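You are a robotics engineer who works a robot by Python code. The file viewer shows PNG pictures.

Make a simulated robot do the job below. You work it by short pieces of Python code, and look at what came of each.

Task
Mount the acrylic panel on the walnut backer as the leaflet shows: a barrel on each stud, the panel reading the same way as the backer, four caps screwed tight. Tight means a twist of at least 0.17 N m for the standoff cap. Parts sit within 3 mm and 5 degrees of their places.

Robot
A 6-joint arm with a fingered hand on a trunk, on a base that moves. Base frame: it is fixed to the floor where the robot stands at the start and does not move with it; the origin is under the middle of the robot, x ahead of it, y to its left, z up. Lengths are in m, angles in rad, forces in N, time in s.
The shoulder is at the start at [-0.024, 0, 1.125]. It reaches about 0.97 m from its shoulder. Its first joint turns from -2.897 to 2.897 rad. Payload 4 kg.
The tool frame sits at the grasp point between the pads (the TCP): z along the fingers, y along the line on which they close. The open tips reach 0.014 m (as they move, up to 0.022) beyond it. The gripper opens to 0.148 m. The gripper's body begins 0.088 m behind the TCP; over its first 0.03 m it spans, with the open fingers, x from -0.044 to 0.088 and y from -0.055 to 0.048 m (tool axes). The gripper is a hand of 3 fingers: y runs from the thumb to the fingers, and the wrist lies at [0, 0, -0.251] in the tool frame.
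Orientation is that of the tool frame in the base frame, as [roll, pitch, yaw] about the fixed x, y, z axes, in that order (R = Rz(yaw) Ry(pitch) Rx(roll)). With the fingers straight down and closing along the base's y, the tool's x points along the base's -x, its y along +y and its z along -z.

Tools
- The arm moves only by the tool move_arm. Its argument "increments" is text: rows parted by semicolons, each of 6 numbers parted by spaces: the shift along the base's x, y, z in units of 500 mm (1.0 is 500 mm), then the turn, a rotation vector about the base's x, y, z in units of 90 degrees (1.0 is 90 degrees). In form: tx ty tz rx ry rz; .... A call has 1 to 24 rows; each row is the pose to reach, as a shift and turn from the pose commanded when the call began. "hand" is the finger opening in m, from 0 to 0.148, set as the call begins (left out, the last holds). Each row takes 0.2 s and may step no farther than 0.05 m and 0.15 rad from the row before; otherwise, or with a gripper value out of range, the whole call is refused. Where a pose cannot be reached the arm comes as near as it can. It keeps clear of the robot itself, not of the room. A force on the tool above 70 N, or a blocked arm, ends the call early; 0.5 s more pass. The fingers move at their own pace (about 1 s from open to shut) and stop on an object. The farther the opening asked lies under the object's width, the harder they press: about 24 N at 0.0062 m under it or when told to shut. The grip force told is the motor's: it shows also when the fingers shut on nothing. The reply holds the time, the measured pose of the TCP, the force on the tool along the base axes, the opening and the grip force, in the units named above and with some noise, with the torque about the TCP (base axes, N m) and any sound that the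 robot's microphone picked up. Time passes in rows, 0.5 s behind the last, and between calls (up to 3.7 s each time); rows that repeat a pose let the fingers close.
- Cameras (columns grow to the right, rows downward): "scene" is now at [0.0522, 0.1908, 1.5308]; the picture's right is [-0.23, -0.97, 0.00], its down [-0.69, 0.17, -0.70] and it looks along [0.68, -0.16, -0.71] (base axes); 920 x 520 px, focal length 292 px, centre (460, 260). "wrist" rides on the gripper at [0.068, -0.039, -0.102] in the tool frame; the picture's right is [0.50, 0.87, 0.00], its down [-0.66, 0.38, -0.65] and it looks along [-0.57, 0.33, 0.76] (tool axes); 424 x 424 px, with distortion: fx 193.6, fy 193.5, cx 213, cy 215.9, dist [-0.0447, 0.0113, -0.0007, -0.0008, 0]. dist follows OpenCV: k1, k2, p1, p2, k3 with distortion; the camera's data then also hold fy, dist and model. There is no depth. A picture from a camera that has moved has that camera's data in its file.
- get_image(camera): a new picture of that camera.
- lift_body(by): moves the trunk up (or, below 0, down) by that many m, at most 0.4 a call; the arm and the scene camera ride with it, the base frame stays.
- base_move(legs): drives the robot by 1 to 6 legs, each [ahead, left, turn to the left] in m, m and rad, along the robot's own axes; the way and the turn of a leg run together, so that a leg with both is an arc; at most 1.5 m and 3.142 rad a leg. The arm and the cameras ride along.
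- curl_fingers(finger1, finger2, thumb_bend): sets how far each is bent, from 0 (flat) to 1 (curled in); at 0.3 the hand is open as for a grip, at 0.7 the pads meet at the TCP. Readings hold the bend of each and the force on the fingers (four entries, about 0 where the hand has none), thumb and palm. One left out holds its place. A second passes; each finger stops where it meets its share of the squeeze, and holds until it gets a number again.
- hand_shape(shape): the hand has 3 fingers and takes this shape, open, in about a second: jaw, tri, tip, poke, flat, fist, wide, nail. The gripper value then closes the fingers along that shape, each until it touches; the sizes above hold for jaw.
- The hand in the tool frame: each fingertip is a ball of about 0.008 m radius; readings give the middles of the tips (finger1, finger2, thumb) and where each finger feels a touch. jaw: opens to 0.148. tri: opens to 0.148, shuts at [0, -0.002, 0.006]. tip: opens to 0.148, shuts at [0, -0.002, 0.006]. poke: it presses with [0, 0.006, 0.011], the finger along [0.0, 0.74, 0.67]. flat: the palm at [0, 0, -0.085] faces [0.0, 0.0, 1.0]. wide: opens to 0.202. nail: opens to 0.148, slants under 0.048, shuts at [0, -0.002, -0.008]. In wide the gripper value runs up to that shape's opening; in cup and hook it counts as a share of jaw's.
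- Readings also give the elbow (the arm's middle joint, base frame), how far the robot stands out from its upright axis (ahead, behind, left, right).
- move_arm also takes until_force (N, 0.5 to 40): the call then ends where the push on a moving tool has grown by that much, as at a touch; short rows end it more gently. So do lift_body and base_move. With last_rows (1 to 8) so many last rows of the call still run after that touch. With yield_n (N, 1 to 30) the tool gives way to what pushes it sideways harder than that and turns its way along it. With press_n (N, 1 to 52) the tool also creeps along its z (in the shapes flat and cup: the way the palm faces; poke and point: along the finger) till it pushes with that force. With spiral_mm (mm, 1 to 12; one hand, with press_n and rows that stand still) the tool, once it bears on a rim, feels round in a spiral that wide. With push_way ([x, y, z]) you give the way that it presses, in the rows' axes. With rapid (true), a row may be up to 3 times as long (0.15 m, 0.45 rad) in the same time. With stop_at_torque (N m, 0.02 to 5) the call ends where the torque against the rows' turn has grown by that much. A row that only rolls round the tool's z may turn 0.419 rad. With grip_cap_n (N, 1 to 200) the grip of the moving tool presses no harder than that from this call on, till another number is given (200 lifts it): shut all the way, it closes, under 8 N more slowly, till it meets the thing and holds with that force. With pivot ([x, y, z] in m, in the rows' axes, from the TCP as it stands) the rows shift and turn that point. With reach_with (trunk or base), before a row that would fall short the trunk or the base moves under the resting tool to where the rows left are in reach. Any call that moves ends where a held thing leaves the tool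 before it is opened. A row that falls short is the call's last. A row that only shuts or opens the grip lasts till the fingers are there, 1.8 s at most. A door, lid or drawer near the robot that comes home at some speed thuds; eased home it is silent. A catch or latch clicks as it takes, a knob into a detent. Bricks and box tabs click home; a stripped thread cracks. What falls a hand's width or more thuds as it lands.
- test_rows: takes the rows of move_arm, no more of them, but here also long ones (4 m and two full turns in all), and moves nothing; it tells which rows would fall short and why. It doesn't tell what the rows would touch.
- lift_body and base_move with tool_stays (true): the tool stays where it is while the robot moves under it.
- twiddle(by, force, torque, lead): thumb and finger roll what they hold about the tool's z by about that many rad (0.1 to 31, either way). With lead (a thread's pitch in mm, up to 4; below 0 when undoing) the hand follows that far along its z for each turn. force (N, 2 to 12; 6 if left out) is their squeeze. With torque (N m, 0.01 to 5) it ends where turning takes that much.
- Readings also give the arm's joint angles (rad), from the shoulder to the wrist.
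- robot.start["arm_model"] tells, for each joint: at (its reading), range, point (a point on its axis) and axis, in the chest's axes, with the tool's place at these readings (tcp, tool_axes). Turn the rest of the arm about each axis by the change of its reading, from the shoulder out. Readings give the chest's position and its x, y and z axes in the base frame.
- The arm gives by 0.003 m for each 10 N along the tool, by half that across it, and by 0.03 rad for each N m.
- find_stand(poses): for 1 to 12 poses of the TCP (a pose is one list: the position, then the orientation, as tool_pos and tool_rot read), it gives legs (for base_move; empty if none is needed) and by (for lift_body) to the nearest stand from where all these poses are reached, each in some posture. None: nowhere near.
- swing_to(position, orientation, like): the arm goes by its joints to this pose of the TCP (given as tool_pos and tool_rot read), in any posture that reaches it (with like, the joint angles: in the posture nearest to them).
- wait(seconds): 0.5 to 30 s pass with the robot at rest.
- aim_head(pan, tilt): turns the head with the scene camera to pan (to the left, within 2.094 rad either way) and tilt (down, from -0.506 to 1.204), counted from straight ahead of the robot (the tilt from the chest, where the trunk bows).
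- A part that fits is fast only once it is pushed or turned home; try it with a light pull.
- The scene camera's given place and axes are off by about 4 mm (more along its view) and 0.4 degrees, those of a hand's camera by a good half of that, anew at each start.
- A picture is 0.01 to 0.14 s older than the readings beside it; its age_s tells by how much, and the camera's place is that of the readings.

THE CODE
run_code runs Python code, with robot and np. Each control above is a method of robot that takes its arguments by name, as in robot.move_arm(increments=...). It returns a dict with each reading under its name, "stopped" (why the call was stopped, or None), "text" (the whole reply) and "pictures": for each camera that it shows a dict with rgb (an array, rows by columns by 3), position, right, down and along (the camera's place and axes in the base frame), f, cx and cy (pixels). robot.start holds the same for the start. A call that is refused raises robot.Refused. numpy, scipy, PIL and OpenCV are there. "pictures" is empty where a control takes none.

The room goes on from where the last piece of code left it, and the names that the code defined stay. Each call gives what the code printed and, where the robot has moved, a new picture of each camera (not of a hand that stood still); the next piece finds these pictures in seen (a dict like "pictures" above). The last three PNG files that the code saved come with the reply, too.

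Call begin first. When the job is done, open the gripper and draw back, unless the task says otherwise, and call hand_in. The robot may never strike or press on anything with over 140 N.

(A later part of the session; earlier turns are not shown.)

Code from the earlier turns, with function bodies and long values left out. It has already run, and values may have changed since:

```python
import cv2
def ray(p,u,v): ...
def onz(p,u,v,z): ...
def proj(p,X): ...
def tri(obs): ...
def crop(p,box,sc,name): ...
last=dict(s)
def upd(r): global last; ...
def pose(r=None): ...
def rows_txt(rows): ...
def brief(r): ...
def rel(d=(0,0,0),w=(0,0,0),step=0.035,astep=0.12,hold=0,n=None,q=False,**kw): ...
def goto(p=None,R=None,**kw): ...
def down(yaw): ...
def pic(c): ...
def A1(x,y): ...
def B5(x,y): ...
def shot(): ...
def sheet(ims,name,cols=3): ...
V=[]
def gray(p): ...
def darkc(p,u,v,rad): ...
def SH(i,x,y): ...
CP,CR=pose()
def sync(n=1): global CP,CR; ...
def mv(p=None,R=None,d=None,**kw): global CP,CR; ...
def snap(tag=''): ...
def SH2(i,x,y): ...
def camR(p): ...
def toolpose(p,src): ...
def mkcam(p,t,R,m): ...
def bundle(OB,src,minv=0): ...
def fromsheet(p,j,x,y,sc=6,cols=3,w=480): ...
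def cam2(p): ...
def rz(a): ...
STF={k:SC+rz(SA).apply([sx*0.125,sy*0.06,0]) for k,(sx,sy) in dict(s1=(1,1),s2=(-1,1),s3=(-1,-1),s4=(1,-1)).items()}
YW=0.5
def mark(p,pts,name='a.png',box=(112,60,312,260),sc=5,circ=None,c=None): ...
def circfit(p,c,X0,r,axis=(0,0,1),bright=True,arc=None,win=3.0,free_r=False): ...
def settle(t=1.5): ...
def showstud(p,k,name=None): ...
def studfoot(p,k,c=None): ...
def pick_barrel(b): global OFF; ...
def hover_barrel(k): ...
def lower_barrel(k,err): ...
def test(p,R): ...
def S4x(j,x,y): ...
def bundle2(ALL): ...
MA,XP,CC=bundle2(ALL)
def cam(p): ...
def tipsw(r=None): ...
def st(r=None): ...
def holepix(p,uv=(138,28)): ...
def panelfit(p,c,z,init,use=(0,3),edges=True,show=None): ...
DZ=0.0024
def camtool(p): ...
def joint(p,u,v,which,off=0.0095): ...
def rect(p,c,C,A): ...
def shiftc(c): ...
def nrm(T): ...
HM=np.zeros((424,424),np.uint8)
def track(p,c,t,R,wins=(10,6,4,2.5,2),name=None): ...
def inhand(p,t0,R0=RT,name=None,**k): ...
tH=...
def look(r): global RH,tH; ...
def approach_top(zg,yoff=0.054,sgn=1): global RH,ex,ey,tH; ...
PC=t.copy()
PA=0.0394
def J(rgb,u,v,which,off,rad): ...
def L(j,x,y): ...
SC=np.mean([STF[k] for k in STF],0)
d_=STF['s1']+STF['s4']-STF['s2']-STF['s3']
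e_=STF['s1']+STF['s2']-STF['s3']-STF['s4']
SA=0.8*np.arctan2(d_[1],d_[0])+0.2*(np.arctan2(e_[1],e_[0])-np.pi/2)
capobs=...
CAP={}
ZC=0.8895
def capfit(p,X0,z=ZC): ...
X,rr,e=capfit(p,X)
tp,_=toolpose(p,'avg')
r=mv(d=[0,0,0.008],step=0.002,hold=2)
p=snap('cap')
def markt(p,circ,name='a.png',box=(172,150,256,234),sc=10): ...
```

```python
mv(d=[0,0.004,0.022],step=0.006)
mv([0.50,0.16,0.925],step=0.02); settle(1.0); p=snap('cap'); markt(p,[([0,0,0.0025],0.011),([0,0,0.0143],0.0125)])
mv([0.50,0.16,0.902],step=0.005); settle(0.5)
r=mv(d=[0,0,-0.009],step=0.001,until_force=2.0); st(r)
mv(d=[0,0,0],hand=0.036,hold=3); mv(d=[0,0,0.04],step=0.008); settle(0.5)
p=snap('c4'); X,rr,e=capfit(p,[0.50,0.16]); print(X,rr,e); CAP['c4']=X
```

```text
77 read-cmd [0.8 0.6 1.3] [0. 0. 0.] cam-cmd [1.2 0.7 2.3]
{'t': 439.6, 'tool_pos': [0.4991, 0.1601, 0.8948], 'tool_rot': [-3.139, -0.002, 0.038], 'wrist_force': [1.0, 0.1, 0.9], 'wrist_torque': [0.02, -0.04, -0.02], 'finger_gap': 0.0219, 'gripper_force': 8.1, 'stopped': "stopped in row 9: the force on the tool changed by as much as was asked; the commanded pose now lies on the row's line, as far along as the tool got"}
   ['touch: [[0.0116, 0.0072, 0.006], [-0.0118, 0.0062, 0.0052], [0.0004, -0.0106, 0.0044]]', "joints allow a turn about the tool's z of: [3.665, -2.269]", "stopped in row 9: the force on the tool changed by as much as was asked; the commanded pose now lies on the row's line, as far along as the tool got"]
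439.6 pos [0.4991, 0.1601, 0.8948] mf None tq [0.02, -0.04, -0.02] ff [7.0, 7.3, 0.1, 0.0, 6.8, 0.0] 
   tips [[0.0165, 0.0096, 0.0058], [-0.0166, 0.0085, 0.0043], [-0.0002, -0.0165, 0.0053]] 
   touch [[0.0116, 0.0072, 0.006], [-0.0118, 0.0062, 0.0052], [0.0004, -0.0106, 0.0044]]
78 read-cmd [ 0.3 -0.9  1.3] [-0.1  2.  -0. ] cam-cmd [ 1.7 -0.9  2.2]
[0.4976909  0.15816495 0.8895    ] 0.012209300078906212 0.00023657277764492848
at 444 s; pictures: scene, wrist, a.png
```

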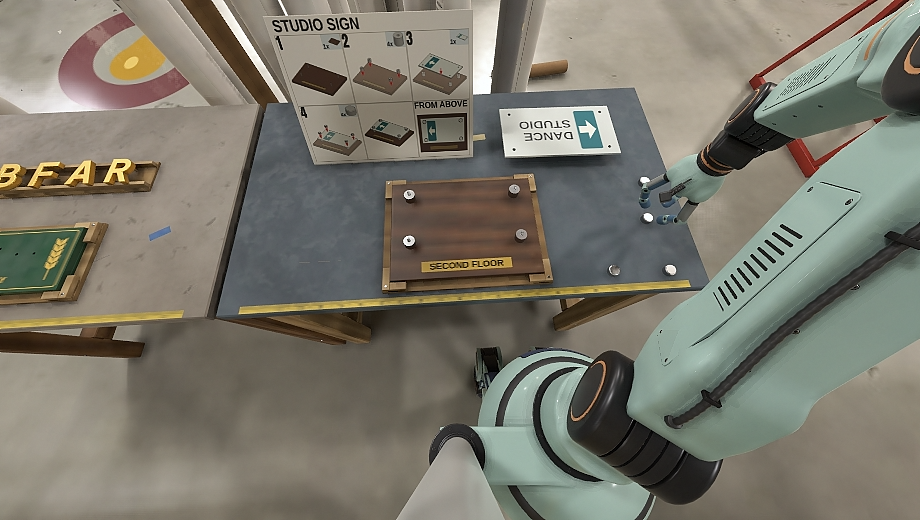

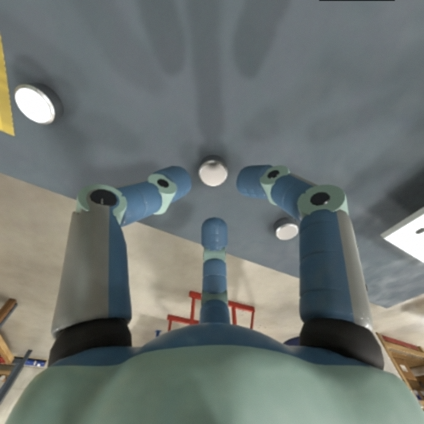

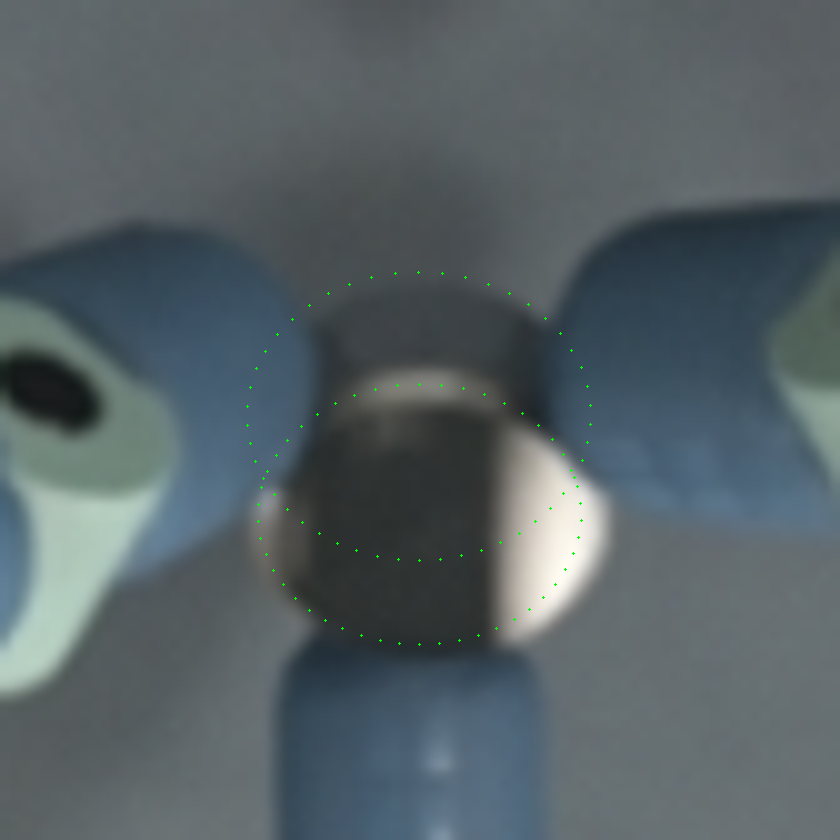

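```python
mv([CP[0],CP[1],1.0]); upd(robot.hand_shape(shape='wide'))
mv([0.70,0.0,1.0],down(-0.8))
mv([PC[0]+0.054,PC[1]+0.002,0.96],down(-np.pi/2+PA)); settle(1)
p=snap('P'); t,R,n,e=track(p,cam(p),PC,rz(PA)); print(t,R.as_euler('xyz'),n,e); PC=t.copy();PC[2]=0.9122;PA=R.as_euler('xyz')[2]
approach_top(0.8985,0.053)
r=mv(d=[0,0,0],hand=0.17,grip_cap_n=6,hold=7); st(r); look(r)
st(settle(1.5)); p=look(last)
```

```text
79 read-cmd [2.  0.3 0.2] [0.8 5.6 0.4] cam-cmd [2.6 0.9 0. ]
[ 0.69181072 -0.09505542  0.91184107] [ 0.00146825 -0.00109282  0.0393228 ] 843 0.09859466978867526
80 read-cmd [-0.1 -2.  -1.5] [0.8 5.6 0.5] cam-cmd [ 0.3 -0.6 -1. ]
tool-frame centre [-0.7 52.9  2.5] rot [ 6.  -0.4 -0.2] 665 0.1 | world [ 0.6914 -0.0957  0.9119] [0.001  0.0005 0.0401]
81 read-cmd [-0.9 -0.6 -0.4] [0.8 5.6 0.5] cam-cmd [ 1.  -2.7 -0.3]
tool-frame centre [ -0.   53.3 -13.4] rot [ 5.6 -0.9 -0.3] 590 0.11 | world [ 0.6913 -0.096   0.9119] [ 0.0013 -0.      0.0402]
456.8 pos [0.7439, -0.0929, 0.8981] mf [-0.15, -0.24, 0.24] tq [0.01, -0.01, 0.01] ff [0.0, 0.1, 0.0, 0.0, 0.1, 0.0] 
   tips [[0.095, 0.0552, -0.012], [-0.0958, 0.0549, -0.0113], [0.0, -0.1082, -0.013]] 
   touch None
459.0 pos [0.7449, -0.0938, 0.9001] mf [1.62, 0.17, 2.67] tq [-0.05, -0.01, -0.02] ff [5.1, 5.1, 0.0, 0.1, 5.1, 0.1] 
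   tips [[0.0886, 0.0519, -0.0082], [-0.0899, 0.0514, -0.008], [0.0002, -0.101, -0.0077]] 
   touch [[0.0821, 0.0501, -0.0125], [-0.0815, 0.0498, -0.0125], [-0.0002, -0.0951, -0.0131]]
tool-frame centre [ -0.3  55.7 -12.1] rot [ 6.5 -1.9  0.9] 586 0.1 | world [ 0.6894 -0.0959  0.9125] [0.0008 0.0011 0.0391]
460.5 pos [0.7448, -0.0938, 0.9002] mf [1.59, 0.16, 3.01] tq [0.0, 0.0, 0.03] ff [5.5, 5.6, 0.1, 0.0, 4.1, 0.1] 
   tips [[0.0886, 0.0519, -0.0082], [-0.0899, 0.0514, -0.008], [0.0002, -0.1023, -0.0082]] 
   touch [[0.0817, 0.0496, -0.0113], [-0.081, 0.0503, -0.0122], [0.0007, -0.0954, -0.013]]
tool-frame centre [ -0.3  55.6 -12. ] rot [ 5.9 -2.1  1.1] 588 0.1 | world [ 0.6893 -0.0958  0.9124] [-0.0001 -0.0006  0.0375]
at 461 s; pictures: scene, wrist
```

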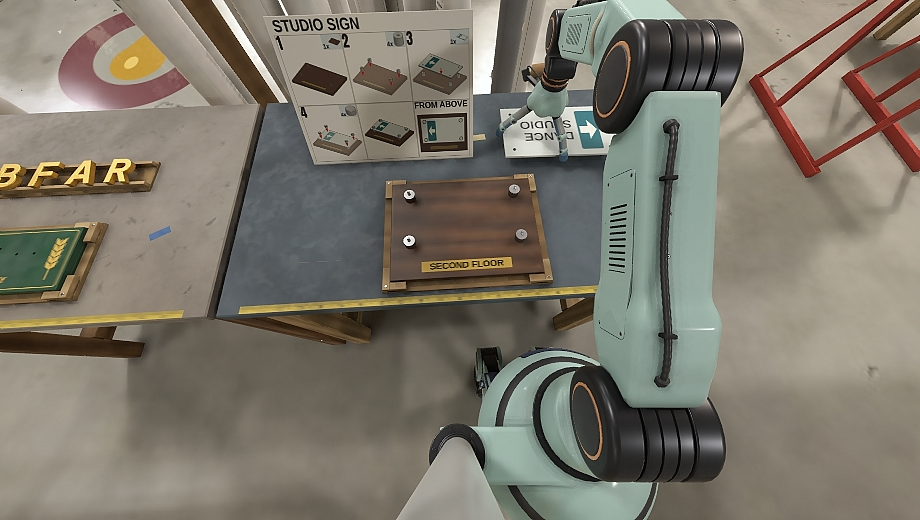

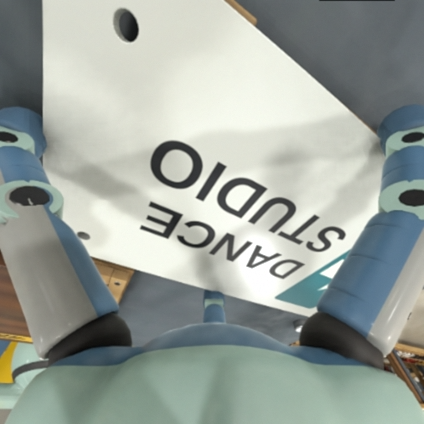

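```python
r=mv(d=[0,0,0.003],step=0.001,hold=3); st(r); look(r)
def slide(C,dA,n):
    """move the panel's centre to C while turning it by dA"""
    global CP,CR
    off=CR.apply(tH); off[2]=0; C0=CP+off; C1=np.r_[C,CP[2]]
    rows=[]
    for i in range(n):
        f=(i+1)/n; rows.append((C0+(C1-C0)*f-rz(dA*f).apply(off)-CP,np.array([0,0,dA*f])))
    rows+=[rows[-1]]*2
    r=upd(robot.move_arm(increments=rows_txt(rows),until_force=6))
    if r['stopped']: print(r['stopped']); CP,CR=pose(r)
    else: CP=CP+rows[-1][0];CR=rz(dA)*CR
    st(r); look(r); return r
r=slide([0.701,-0.128],0,10)
r=slide([0.701,-0.128],np.pi/6,12)
```

```text
461.8 pos [0.7445, -0.093, 0.9019] mf [0.02, -0.23, -1.36] tq [0.03, -0.02, 0.0] ff [6.7, 6.7, 0.0, 0.0, 3.5, 0.0] 
   tips [[0.089, 0.0505, -0.0067], [-0.0889, 0.0517, -0.007], [-0.0001, -0.1018, -0.0069]] 
   touch [[0.0814, 0.0496, -0.0112], [-0.082, 0.0498, -0.0112], [0.0008, -0.0934, -0.0109]]
tool-frame centre [ -0.3  55.9 -10.8] rot [ 5.8 -0.3 -0. ] 593 0.1 | world [ 0.6888 -0.0954  0.9123] [-0.0004 -0.0008  0.0392]
464.5 pos [0.7564, -0.1257, 0.9011] mf [-0.01, 1.03, 1.35] tq [0.0, 0.13, -0.05] ff [5.9, 6.2, 0.1, 0.0, 2.4, 0.1] 
   tips [[0.0897, 0.052, -0.0069], [-0.089, 0.0519, -0.0082], [-0.0003, -0.1008, -0.007]] 
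   touch [[0.0804, 0.0508, -0.0105], [-0.0829, 0.0512, -0.0098], [-0.0009, -0.0946, -0.0113]]
tool-frame centre [ -0.7  56.7 -10. ] rot [ 8.5 -1.2  1.2] 596 0.1 | world [ 0.7    -0.127   0.9118] [0.0016 0.0004 0.036 ]
467.5 pos [0.7477, -0.0986, 0.9013] mf [0.57, -0.21, 3.41] tq [-0.06, 0.09, -0.12] ff [6.5, 5.9, 0.0, 0.0, 2.4, 0.0] 
   tips [[0.088, 0.0501, -0.0073], [-0.0899, 0.0514, -0.0067], [-0.0003, -0.1008, -0.007]] 
   touch [[0.0823, 0.0497, -0.011], [-0.0823, 0.0493, -0.0094], [-0.0004, -0.0928, -0.0108]]
tool-frame centre [-0.6 57.  -9.7] rot [8.  2.9 7.5] 592 0.1 | world [ 0.6998 -0.1285  0.9121] [7.000e-04 4.000e-04 5.515e-01]
at 468 s; pictures: scene, wrist
```

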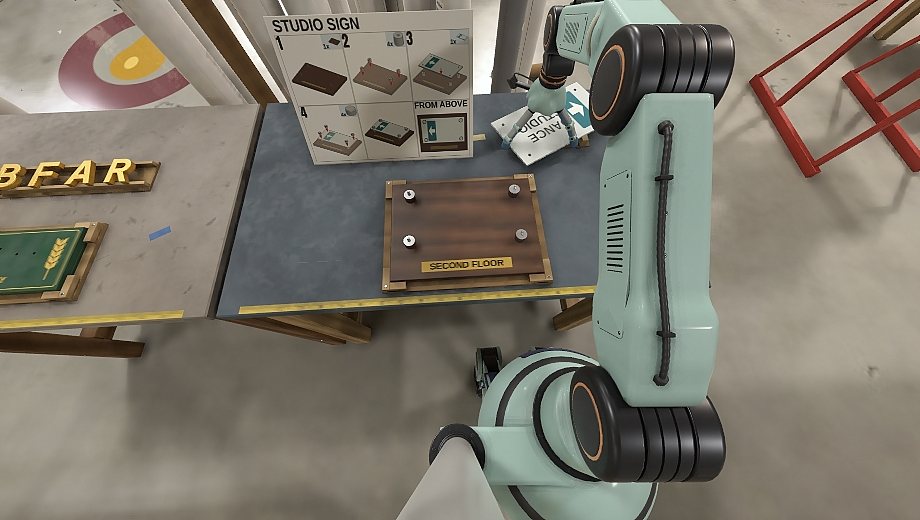

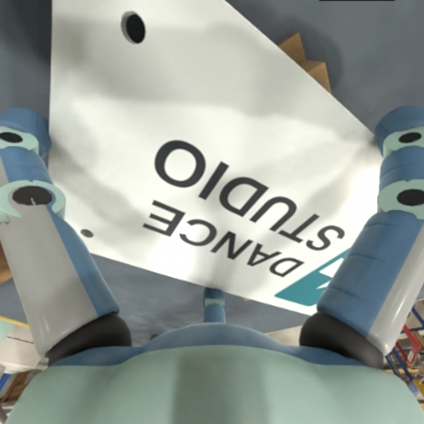

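```python
r=mv(d=[0,0,0.001],hand=0.202,hold=3); st(r)
mv(d=[0,0,0.05],step=0.006); upd(robot.hand_shape(shape='jaw'))
PC=np.array([0.6998,-0.1285,0.9122]);PA=0.5515
mv([PC[0],PC[1],0.96],down(-1.3),hand=0.125); settle(1)
p=snap('P'); t,R,n,e=track(p,cam(p),PC,rz(PA),name='a.png'); print(t,R.as_euler('xyz'),n,e); st()
```

```text
468.7 pos [0.7476, -0.0984, 0.9012] mf [0.17, 0.41, 0.24] tq [-0.01, 0.01, 0.01] ff [0.1, 0.1, 0.0, 0.1, 0.1, 0.0] 
   tips [[0.0965, 0.055, -0.0121], [-0.0958, 0.0551, -0.0118], [0.0002, -0.1092, -0.0131]] 
   touch None
82 read-cmd [-0.3 -1.9  2.1] [5.7 2.  4. ] cam-cmd [ 0.7 -1.4  3.6]
[ 0.70006695 -0.1291105   0.91275585] [0.00154366 0.00098241 0.55126504] 822 0.09869015259174545
474.3 pos [0.6995, -0.1304, 0.9621] mf [0.06, -0.27, -0.44] tq [0.02, 0.0, -0.02] ff [0.0, 0.0, 0.0, 0.0, 0.0, 0.0] 
   tips [[0.0607, 0.035, 0.0061], [-0.0608, 0.035, 0.0063], [0.0004, -0.0691, 0.0069]] 
   touch None
at 474 s; pictures: scene, wrist, a.png
```

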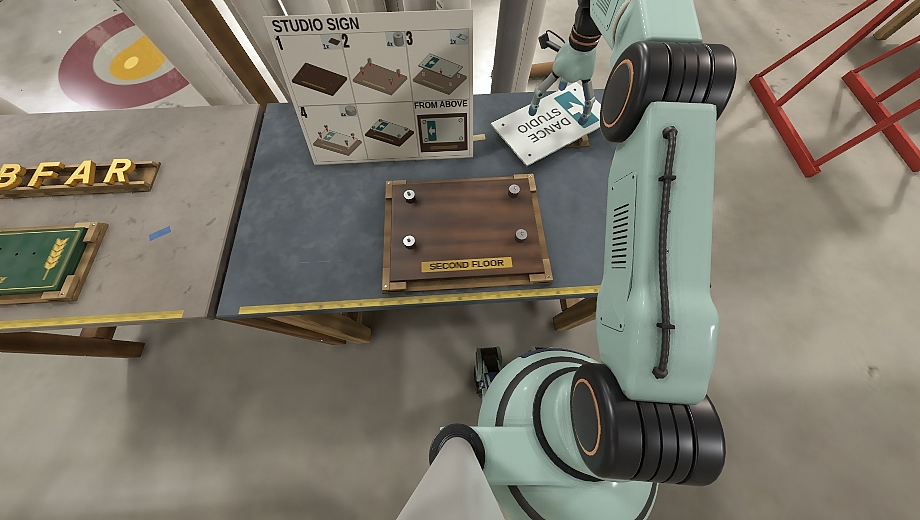

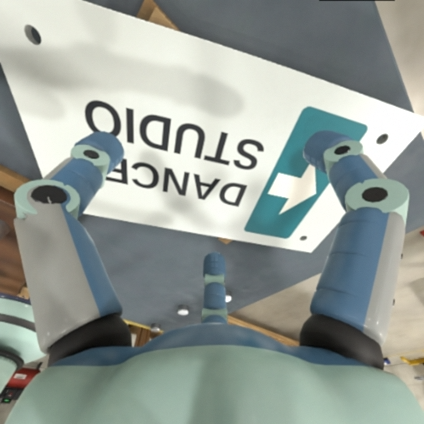

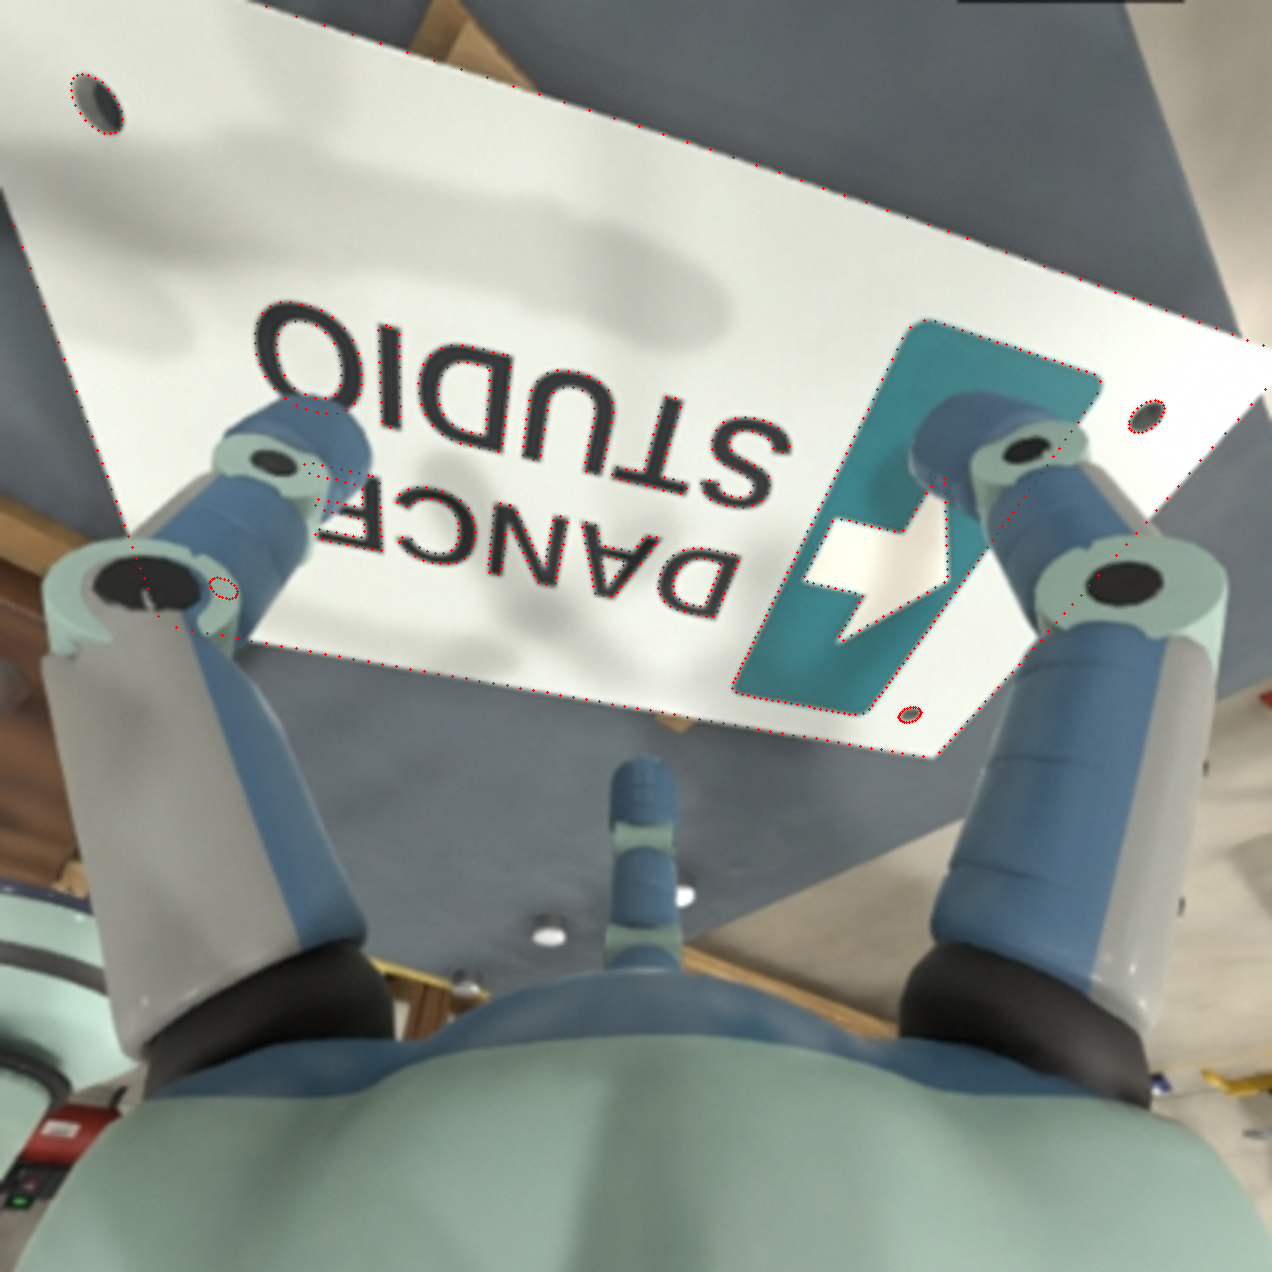

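```python
c=cam(p)
print('batten far',onz(c,446/3,57/3,0.906),onz(c,466/3,20/3,0.906),'near',onz(c,682/3,733/3,0.906))
r=mv([PC[0]+0.001,PC[1]+0.001,0.930],step=0.01); 
r=mv(d=[0,0,-0.008],step=0.001,until_force=2.5); st(r)
def pturn(dA,dxy=(0,0),n=10,f=5):
    global CP,CR,PC,PA
    rows=[(np.array([dxy[0],dxy[1],0])*(i+1)/n,np.array([0,0,dA*(i+1)/n])) for i in range(n)]
    rows=[(np.zeros(3),np.zeros(3))]*2+rows+[rows[-1]]*2
    r=upd(robot.move_arm(increments=rows_txt(rows),press_n=f)); 
    if r['stopped']: print(r['stopped'])
    CP=CP+[dxy[0],dxy[1],0];CP[2]=r['tool_pos'][2];CR=rz(dA)*CR
    st(r); p=dict(pic('wrist'));p['tp']=np.array(r['tool_pos']);p['tr']=np.array(r['tool_rot'])
    best=None
    for fr in (1.0,0.9,0.8,0.6,0.3):
        t,R,nn,e=track(p,cam(p),PC+[dxy[0],dxy[1],0],rz(PA+dA*fr))
        if best is None or e<best[3]: best=(t,R,nn,e)
        if e<0.13: break
    t,R,nn,e=best; a=R.as_euler('xyz'); PA=PA+((a[2]-PA+np.pi)%(2*np.pi)-np.pi); PC=t.copy()
    print('panel',t.round(4),a.round(4),nn,round(e,2),'PA',PA); return p
p=pturn(0.43)
```

```text
batten far [ 0.7942684  -0.16883297  0.906     ] [ 0.79443967 -0.17590107  0.906     ] near [ 0.61031602 -0.06720828  0.906     ]
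{'t': 477.0, 'tool_pos': [0.7006, -0.128, 0.9272], 'tool_rot': [-3.142, 0.004, -1.296], 'wrist_force': [-0.4, 0.2, 1.0], 'wrist_torque': [-0.01, 0.03, 0.02], 'finger_gap': 0.1236, 'gripper_force': 0.2, 'stopped': "stopped in row 5: the force on the tool changed by as much as was asked; the commanded pose now lies on the row's line, as far along as the tool got"}
   ["joints allow a turn about the tool's z of: [1.745, -4.189]", "stopped in row 5: the force on the tool changed by as much as was asked; the commanded pose now lies on the row's line, as far along as the tool got"]
477.0 pos [0.7006, -0.128, 0.9272] mf None tq [-0.01, 0.03, 0.02] ff [0.1, 0.0, 0.0, 0.1, 0.0, 0.1] 
   tips [[0.0607, 0.035, 0.0061], [-0.061, 0.0354, 0.0052], [0.0004, -0.0691, 0.0069]] 
   touch None
480.0 pos [0.7004, -0.1283, 0.9268] mf [-0.7, 0.21, 5.07] tq [0.03, 0.01, -0.06] ff [1.3, 1.4, 0.1, 0.1, 1.6, 0.1] 
   tips [[0.0607, 0.035, 0.0061], [-0.0611, 0.0361, 0.0064], [-0.0008, -0.071, 0.006]] 
   touch [[0.066, 0.0371, 0.014], [-0.0665, 0.0348, 0.0137], [-0.0002, -0.0753, 0.0125]]
panel [ 0.6997 -0.1293  0.9129] [ 4.000e-04 -2.100e-03  5.502e-01] 717 0.1 PA 0.5501809173319329
at 480 s; pictures: scene, wrist
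```

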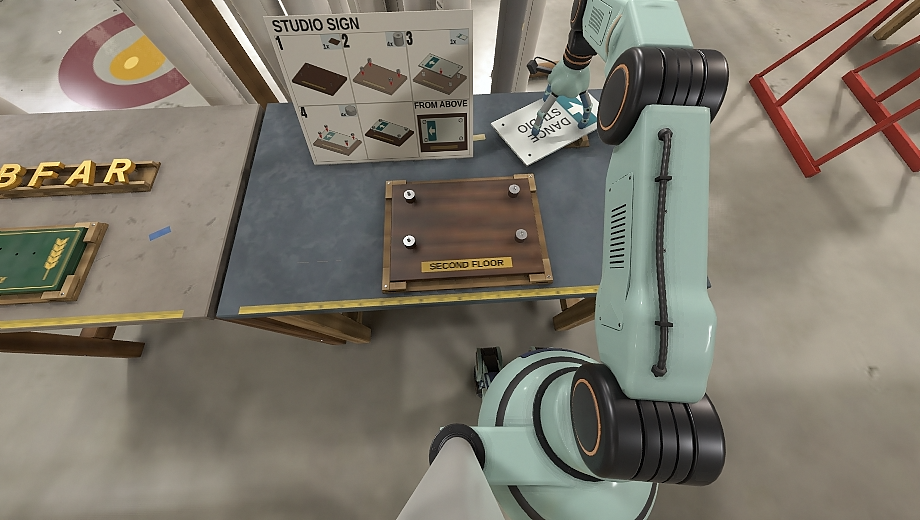

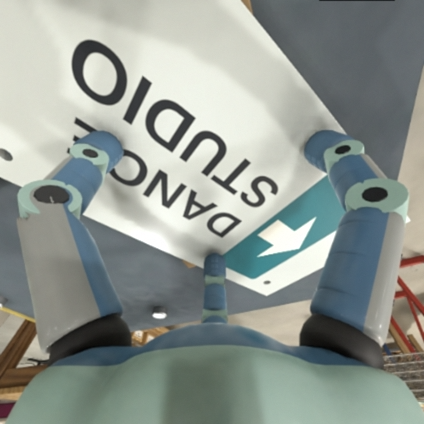

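```python
mv(d=[0,0,0.015],step=0.005)
upd(robot.hand_shape(shape='wide'))
mv([PC[0]+0.001,PC[1]+0.0005,0.94],down(-np.pi/2+PA),hand=0.158,hold=2); st()
r=mv([CP[0],CP[1],0.928],step=0.004); r=mv(d=[0,0,-0.008],step=0.001,until_force=2.5); st(r)
p=pturn(0.2,n=6)
```

```text
483.3 pos [0.6997, -0.1289, 0.9359] mf [0.09, -0.04, -0.11] tq [0.01, 0.03, 0.01] ff [0.0, 0.1, 0.0, 0.0, 0.0, 0.0] 
   tips [[0.0735, 0.0432, 0.0029], [-0.0737, 0.0435, 0.0042], [0.0004, -0.0874, 0.0028]] 
   touch None
{'t': 485.6, 'tool_pos': [0.7006, -0.1292, 0.9227], 'tool_rot': [3.14, 0.001, -1.023], 'wrist_force': [-0.1, -0.2, 1.6], 'wrist_torque': [-0.01, 0.01, 0.01], 'finger_gap': 0.156, 'gripper_force': 0.1, 'stopped': "stopped in row 4: the force on the tool changed by as much as was asked; the commanded pose now lies on the row's line, as far along as the tool got"}
   ['touch: [[0.0754, 0.0432, 0.0109], -, [-0.0003, -0.0876, 0.011]]', "joints allow a turn about the tool's z of: [1.92, -3.84]", "stopped in row 4: the force on the tool changed by as much as was asked; the commanded pose now lies on the row's line, as far along as the tool got"]
485.6 pos [0.7006, -0.1292, 0.9227] mf None tq [-0.01, 0.01, 0.01] ff [0.4, 0.2, 0.0, 0.0, 0.3, 0.1] 
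   tips [[0.0749, 0.0432, 0.0023], [-0.0761, 0.0437, 0.0023], [0.0006, -0.0871, 0.0027]] 
   touch [[0.0754, 0.0432, 0.0109], None, [-0.0003, -0.0876, 0.011]]
488.1 pos [0.7007, -0.1296, 0.9226] mf [-0.18, -0.47, 6.88] tq [-0.02, -0.09, -0.08] ff [2.6, 1.8, 0.0, 0.1, 2.6, 0.0] 
   tips [[0.0724, 0.0418, 0.005], [-0.0727, 0.0411, 0.0044], [-0.0002, -0.0859, 0.0037]] 
   touch [[0.0729, 0.0422, 0.0107], [-0.0739, 0.0422, 0.0097], [0.0004, -0.0848, 0.0096]]
panel [ 0.7006 -0.1294  0.9125] [ 0.0019 -0.0015  0.5669] 737 0.1 PA 0.5669379441917216
at 488 s; pictures: scene, wrist
```

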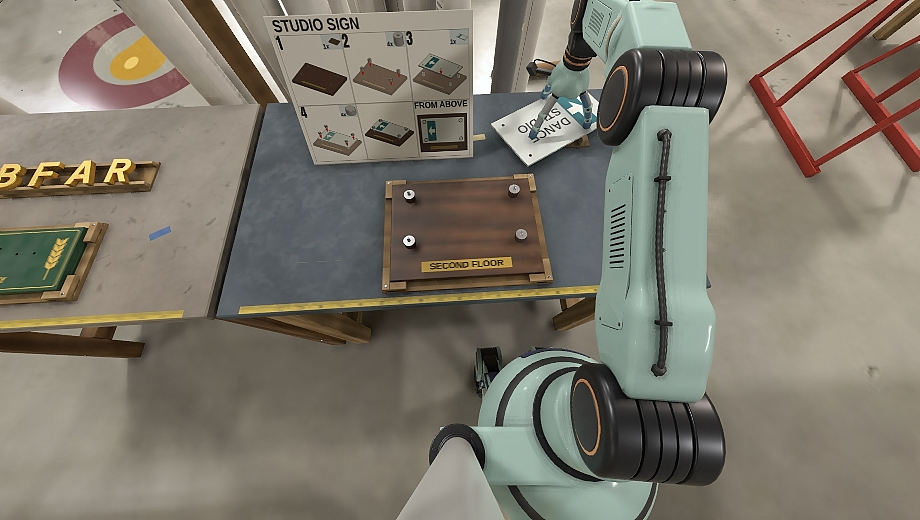

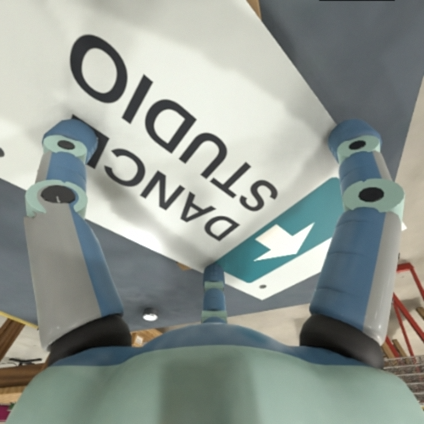

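```python
mv(d=[0,0,0.05],step=0.006)
upd(robot.hand_shape(shape='jaw')); upd(robot.hand_shape(shape='wide'))
r=upd(robot.curl_fingers(thumb_bend=1.0)); st(r)
for a in (0.567,1.1,1.57,2.2,3.18):
    G=np.array([0.70,-0.127,0.899])-0.047*np.array([np.cos(a),np.sin(a),0])
    print(a,G.round(3),test(G,down(a-np.pi/2)).split('\n')[0])
```

```text
493.5 pos [0.6993, -0.1285, 0.9709] mf [0.07, -0.15, -0.15] tq [0.0, 0.02, 0.01] ff [0.0, 0.0, 0.1, 0.1, 0.1, 0.1] 
   tips [[0.0939, 0.0539, -0.0112], [-0.0961, 0.0554, -0.0113], [0.0005, -0.0904, 0.0018]] 
   touch None
0.567 [ 0.66  -0.152  0.899] every row is in reach
1.1 [ 0.679 -0.169  0.899] would fall short: row 1 (row 1: the arm is stretched; short by 0.018 m and 0.07 rad; no clear posture reaches the last pose from here; it does with the base 0.1 m ahead and 0.0 to the left; it does with the tool turned by [-0.244, -0.087, 0.0] rad about the base axes; with reach_with the robot looks for a place from which the rows are in reach)
1.57 [ 0.7   -0.174  0.899] would fall short: row 1 (row 1: the arm is stretched; short by 0.022 m and 0.192 rad; no clear posture reaches the last pose from here; it does with the base 0.1 m ahead and 0.0 to the left; it does with the tool turned by [-0.262, 0.0, 0.0] rad about the base axes; with reach_with the robot looks for a place from which the rows are in reach)
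2.2 [ 0.728 -0.165  0.899] every row is in reach
3.18 [ 0.747 -0.125  0.899] every row is in reach
at 494 s; pictures: scene, wrist
```

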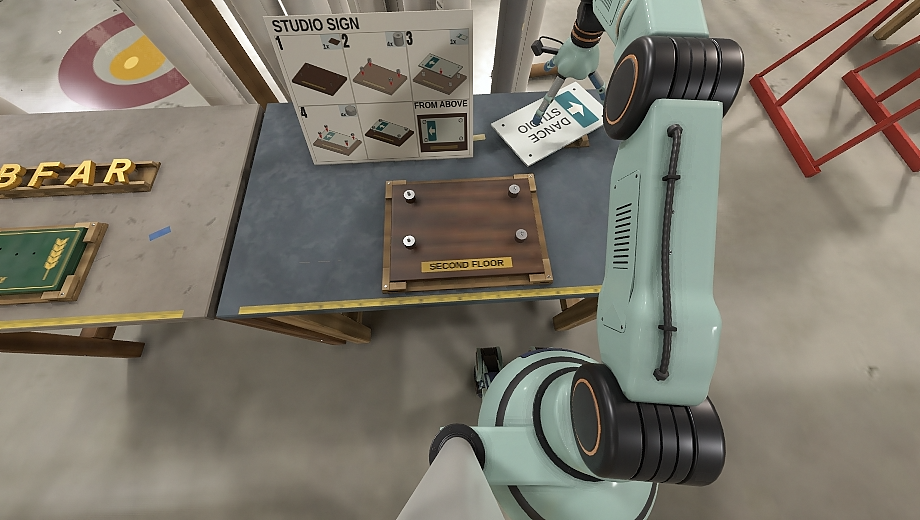

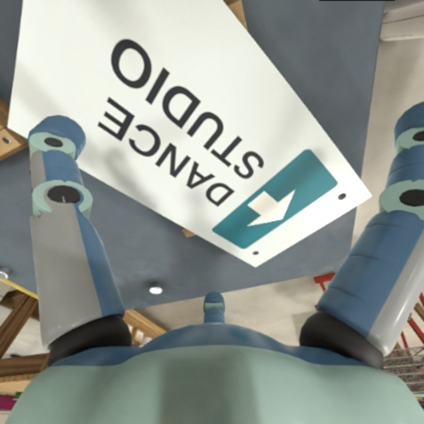

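```python
st(settle(1.0)); print(last['bend'])
Sx=seen['scene']
for z in (0.7,0.8,0.875,0.95): print(z,onz(Sx,545,347,z).round(3))
print('table edge',onz(Sx,545,296,0.88).round(3), 'knee',onz(Sx,488,347,0.35).round(3))
c=cam(V[26]); 
for z in (0.7,0.8,0.875,0.95): print(z,onz(c,225,236,z).round(3))
r=upd(robot.curl_fingers(thumb_bend=0.6)); st(r)
r=upd(robot.curl_fingers(thumb_bend=1.0)); st(r)
```

```text
494.5 pos [0.6993, -0.1285, 0.9709] mf [0.01, 0.43, -0.13] tq [0.02, -0.01, 0.03] ff [0.0, 0.0, 0.0, 0.0, 0.0, 0.0] 
   tips [[0.0939, 0.0539, -0.0112], [-0.0961, 0.0554, -0.0113], [-0.0005, -0.0654, 0.0115]] 
   touch None
[0.06, 0.04, 0.11]
0.7 [0.735 0.443 0.7  ]
0.8 [0.763 0.451 0.8  ]
0.875 [0.784 0.457 0.875]
0.95 [0.805 0.463 0.95 ]
table edge [0.774 0.35  0.88 ] knee [0.854 0.414 0.35 ]
0.7 [0.754 0.545 0.7  ]
0.8 [0.773 0.439 0.8  ]
0.875 [0.788 0.36  0.875]
0.95 [0.803 0.281 0.95 ]
495.5 pos [0.6993, -0.1285, 0.9709] mf [-0.08, -0.15, 0.12] tq [-0.01, 0.01, 0.03] ff [0.0, 0.1, 0.0, 0.1, 0.0, 0.1] 
   tips [[0.0939, 0.0539, -0.0112], [-0.0961, 0.0554, -0.0113], [-0.0006, -0.0616, 0.0129]] 
   touch None
496.8 pos [0.6994, -0.1285, 0.9709] mf [0.15, -0.07, 0.12] tq [0.07, 0.01, 0.02] ff [0.1, 0.0, 0.0, 0.1, 0.0, 0.0] 
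   tips [[0.0939, 0.0539, -0.0112], [-0.0961, 0.0554, -0.0113], [0.0001, -0.0478, 0.014]] 
   touch None
at 497 s; pictures: scene, wrist
```

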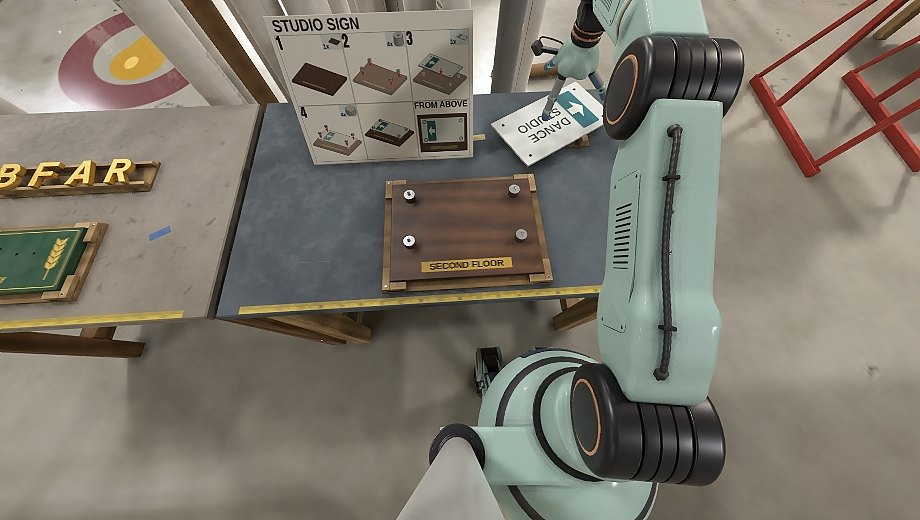

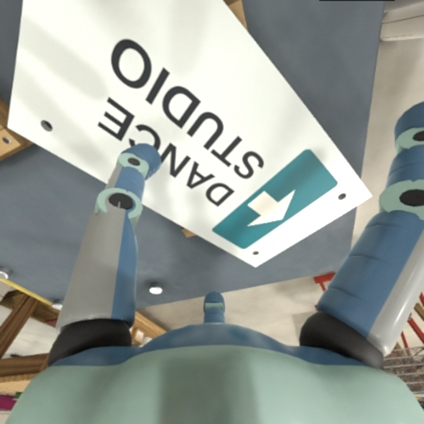

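```python
upd(robot.hand_shape(shape='jaw'))
mv([0.68,-0.08,1.0])
r=upd(robot.base_move(legs=[[0.05,0,0]],until_force=10)); print(r['stopped'],r['robot x, y, heading']); sync(2)
r=upd(robot.curl_fingers(thumb_bend=1.0)); st(r); st(settle(1))
r=upd(robot.curl_fingers(finger1=0.03,finger2=0.03)); st(r)
for a in (1.1,1.57):
    G=np.array([0.70,-0.127,0.899])-0.047*np.array([np.cos(a),np.sin(a),0])
    print(a,G.round(3),test(G,down(a-np.pi/2)).split('\n')[0])
ex=np.array([np.cos(PA),np.sin(PA),0]); G=PC-0.048*ex
mv([G[0],G[1],0.935],down(PA-np.pi/2),step=0.02); settle(1.5)
HM0=HM.copy()
cv2.fillPoly(HM,[np.array([(70,330),(160,205),(245,225),(280,290),(200,300),(140,330)])],1)
p=snap('P'); tH,RH=inhand(p,[0,-0.048,0.023],name='a.png')
```

```text
None [0.7506, 0.4861, -1.572]
502.3 pos [0.6799, -0.1307, 0.9966] mf [0.01, -0.01, 0.06] tq [0.0, -0.01, -0.02] ff [0.0, 0.1, 0.0, 0.0, 0.1, 0.0] 
   tips [[0.071, 0.0413, 0.0043], [-0.0708, 0.0406, 0.0054], [-0.0007, -0.0601, 0.0115]] 
   touch None
503.3 pos [0.6799, -0.1307, 0.9966] mf [0.22, -0.14, -0.13] tq [0.01, 0.01, 0.02] ff [0.0, 0.0, 0.0, 0.0, 0.1, 0.1] 
   tips [[0.071, 0.0413, 0.0043], [-0.0708, 0.0406, 0.0054], [0.0005, -0.0324, 0.0109]] 
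   touch None
504.6 pos [0.6799, -0.1307, 0.9966] mf [0.24, 0.22, -0.16] tq [0.0, 0.01, 0.01] ff [0.0, 0.0, 0.0, 0.0, 0.0, 0.0] 
   tips [[0.0866, 0.0496, -0.0027], [-0.0874, 0.0501, -0.0037], [-0.0001, 0.0006, -0.0045]] 
   touch None
1.1 [ 0.679 -0.169  0.899] every row is in reach
1.57 [ 0.7   -0.174  0.899] every row is in reach
83 read-cmd [ 0.5 -1.6  1.4] [ 2.2 -1.7 -3.1] cam-cmd [ 0.6 -1.4  2. ]
tool-frame centre [ -1.6 -48.4  24.2] rot [-3.2 -1.3 -3.9] 617 0.19 | world [ 0.7009 -0.1291  0.9125] [ 0.002  -0.0007  0.5675]
at 508 s; pictures: scene, wrist, a.png
```

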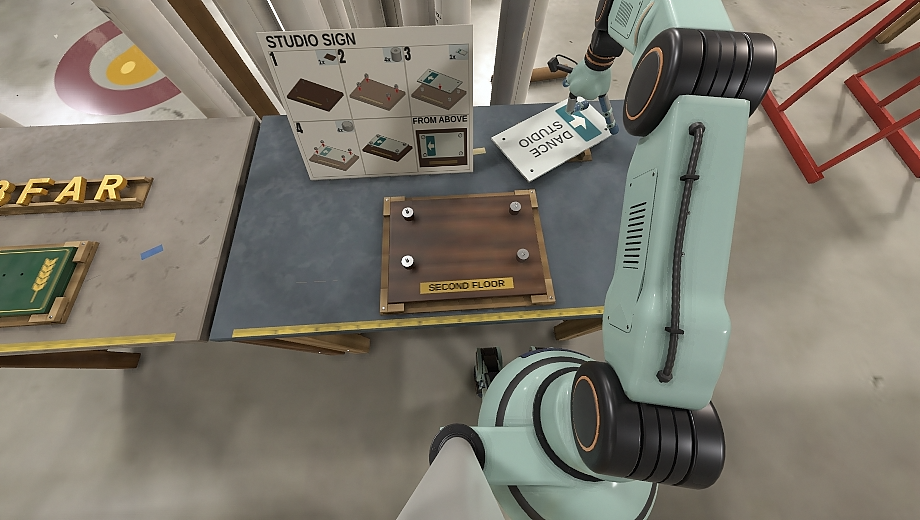

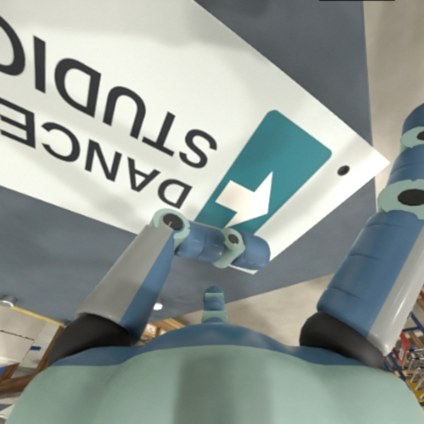

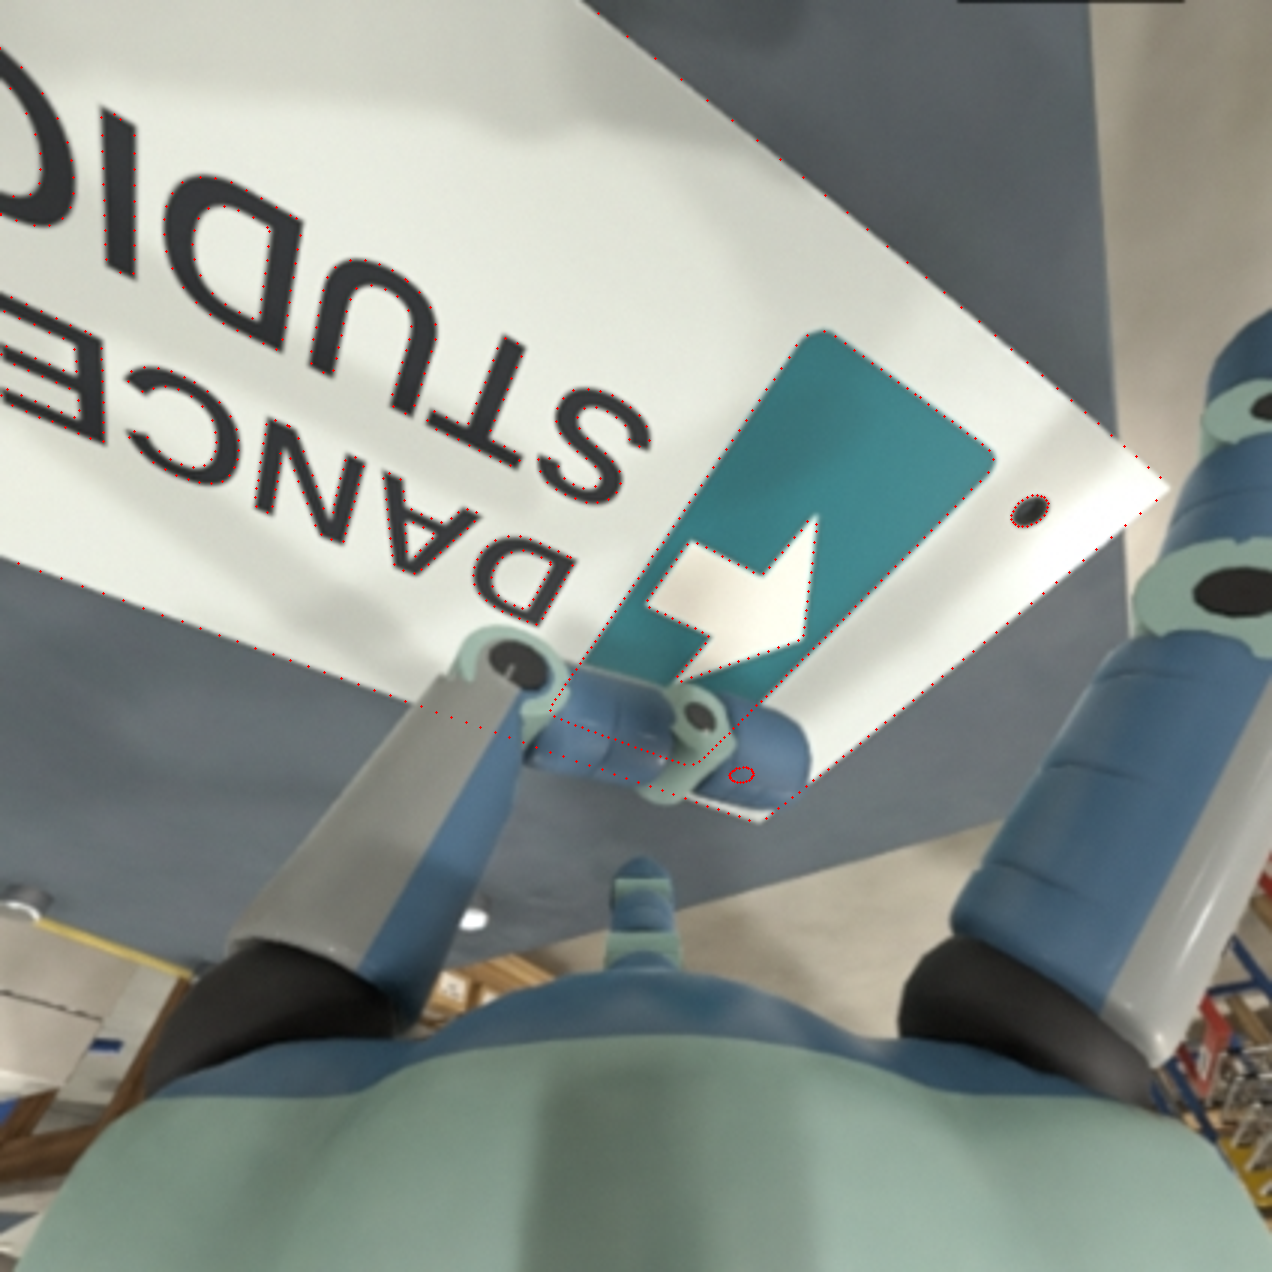

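```python
st()
dx=CR.apply([tH[0],0,0])
r=mv([CP[0]+dx[0],CP[1]+dx[1],0.8985],step=0.003,until_force=3,hold=2,grip_cap_n=8); st(r); tH[2]=-0.013; tH[0]=0; look(r)
r=upd(robot.curl_fingers(finger1=0.3,finger2=0.3)); st(r); st(settle(1.5)); look(last)
r=mv(d=[0,0,0.0015],step=0.001,hold=3); st(r); look(r)
```

```text
507.9 pos [0.6606, -0.1567, 0.9364] mf [0.14, -0.09, -0.27] tq [0.01, 0.01, -0.01] ff [0.0, 0.0, 0.1, 0.0, 0.0, 0.0] 
   tips [[0.0975, 0.0558, -0.013], [-0.0923, 0.0532, -0.0076], [0.001, 0.0289, -0.0324]] 
   touch None
511.4 pos [0.6602, -0.1533, 0.8981] mf [-0.29, 0.12, -0.01] tq [-0.02, 0.01, -0.03] ff [0.0, 0.0, 0.1, 0.0, 0.0, 0.0] 
   tips [[0.0975, 0.0558, -0.013], [-0.0954, 0.0549, -0.0117], [-0.0001, 0.0286, -0.0325]] 
   touch None
tool-frame centre [  1.2 -46.6 -13.3] rot [-2.5 -2.1 -3.4] 363 0.28 | world [ 0.6999 -0.1296  0.9119] [ 2.600e-03 -5.000e-04  5.667e-01]
512.4 pos [0.6596, -0.1534, 0.8998] mf [-0.16, -0.86, 1.29] tq [0.01, 0.13, 0.02] ff [3.1, 3.1, 0.0, 0.0, 0.0, 0.0] 
   tips [[0.0924, 0.0529, -0.0077], [-0.0911, 0.0522, -0.0072], [-0.0001, 0.0286, -0.0325]] 
   touch [[0.082, 0.0507, -0.0123], [-0.0804, 0.0487, -0.0116], None]
513.9 pos [0.6596, -0.1534, 0.8997] mf [-1.09, -0.73, 2.61] tq [-0.03, 0.09, 0.01] ff [3.2, 3.1, 0.0, 0.0, 0.0, 0.0] 
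   tips [[0.0916, 0.0528, -0.0099], [-0.0911, 0.0522, -0.0072], [0.0, 0.0286, -0.0327]] 
   touch [[0.084, 0.0514, -0.0124], [-0.08, 0.0487, -0.0116], None]
tool-frame centre [  1.2 -47.2 -12.4] rot [ 0.9 -1.3 -1.5] 370 0.28 | world [ 0.7006 -0.1289  0.9123] [ 4.100e-03 -2.000e-04  5.666e-01]
515.0 pos [0.6598, -0.1534, 0.902] mf [-0.38, -0.8, 0.09] tq [0.01, 0.03, 0.04] ff [2.8, 2.4, 0.0, 0.0, 0.1, 0.0] 
   tips [[0.0922, 0.0522, -0.0083], [-0.0908, 0.0514, -0.0063], [0.0, 0.0286, -0.0327]] 
   touch [[0.0831, 0.0513, -0.0108], [-0.0807, 0.0481, -0.0103], None]
tool-frame centre [  1.1 -47.6 -10.9] rot [-2.4 -2.2 -1.1] 376 0.28 | world [ 0.7005 -0.1291  0.9131] [ 0.0027 -0.0012  0.5658]
at 515 s; pictures: scene, wrist
```

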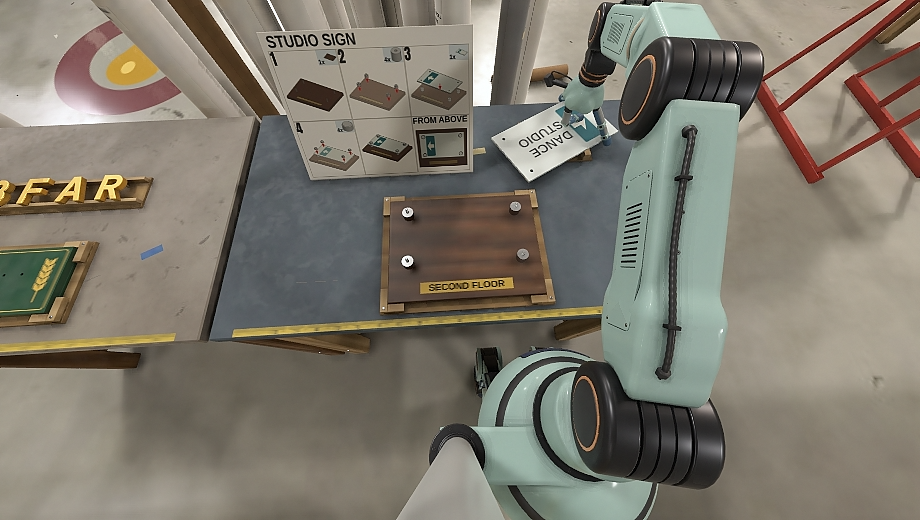

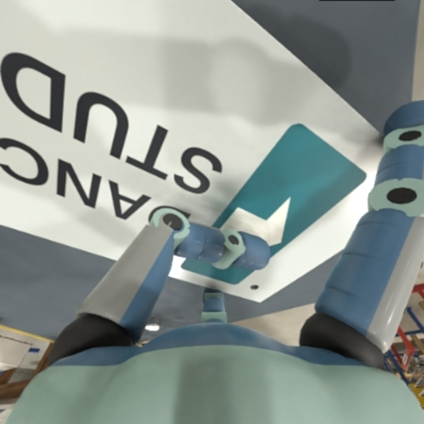

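```python
mv(d=[0,0,0],grip_cap_n=15)
r=upd(robot.curl_fingers(finger1=0.3,finger2=0.3)); st(r); look(r)
r=slide([0.701,-0.129],0.3,8)
r=slide([0.701,-0.129],0.3,8)
```

```text
516.2 pos [0.6575, -0.1526, 0.9026] mf [-0.4, -0.86, 0.84] tq [-0.07, 0.04, 0.03] ff [4.5, 4.0, 0.1, 0.0, 0.1, 0.1] 
   tips [[0.0895, 0.051, -0.0066], [-0.0912, 0.0517, -0.0061], [-0.0002, 0.029, -0.0322]] 
   touch [[0.0824, 0.0498, -0.0098], [-0.0821, 0.0491, -0.0103], None]
tool-frame centre [ -0.3 -48.8 -10.4] rot [-0.7 -4.4 -4.2] 375 0.29 | world [ 0.6997 -0.1269  0.9126] [0.0019 0.0008 0.5663]
518.4 pos [0.6693, -0.1646, 0.9007] mf [-0.3, 0.5, 3.16] tq [-0.12, 0.13, -0.11] ff [3.8, 4.5, 0.1, 0.0, 0.0, 0.0] 
   tips [[0.0895, 0.051, -0.0066], [-0.0924, 0.0494, -0.0061], [-0.0002, 0.029, -0.0322]] 
   touch [[0.0813, 0.0493, -0.0099], [-0.0826, 0.0489, -0.0093], None]
tool-frame centre [ -0.1 -49.2 -10.6] rot [ 6.3 -2.2  7.9] 370 0.26 | world [ 0.7011 -0.1272  0.912 ] [ 4.300e-03 -5.000e-04  8.577e-01]
520.6 pos [0.6815, -0.1734, 0.9007] mf [-0.64, 0.73, 4.12] tq [-0.2, 0.11, -0.16] ff [3.8, 5.1, 0.0, 0.1, 0.0, 0.0] 
   tips [[0.0882, 0.0515, -0.006], [-0.0921, 0.0504, -0.0067], [-0.0002, 0.029, -0.0322]] 
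   touch [[0.0808, 0.0487, -0.0109], [-0.0829, 0.0476, -0.0104], None]
tool-frame centre [ -0.2 -49.2 -11.2] rot [10.7 -2.   9.4] 366 0.27 | world [ 0.7009 -0.1289  0.9119] [ 0.0036 -0.0012  1.1542]
at 521 s; pictures: scene, wrist
```

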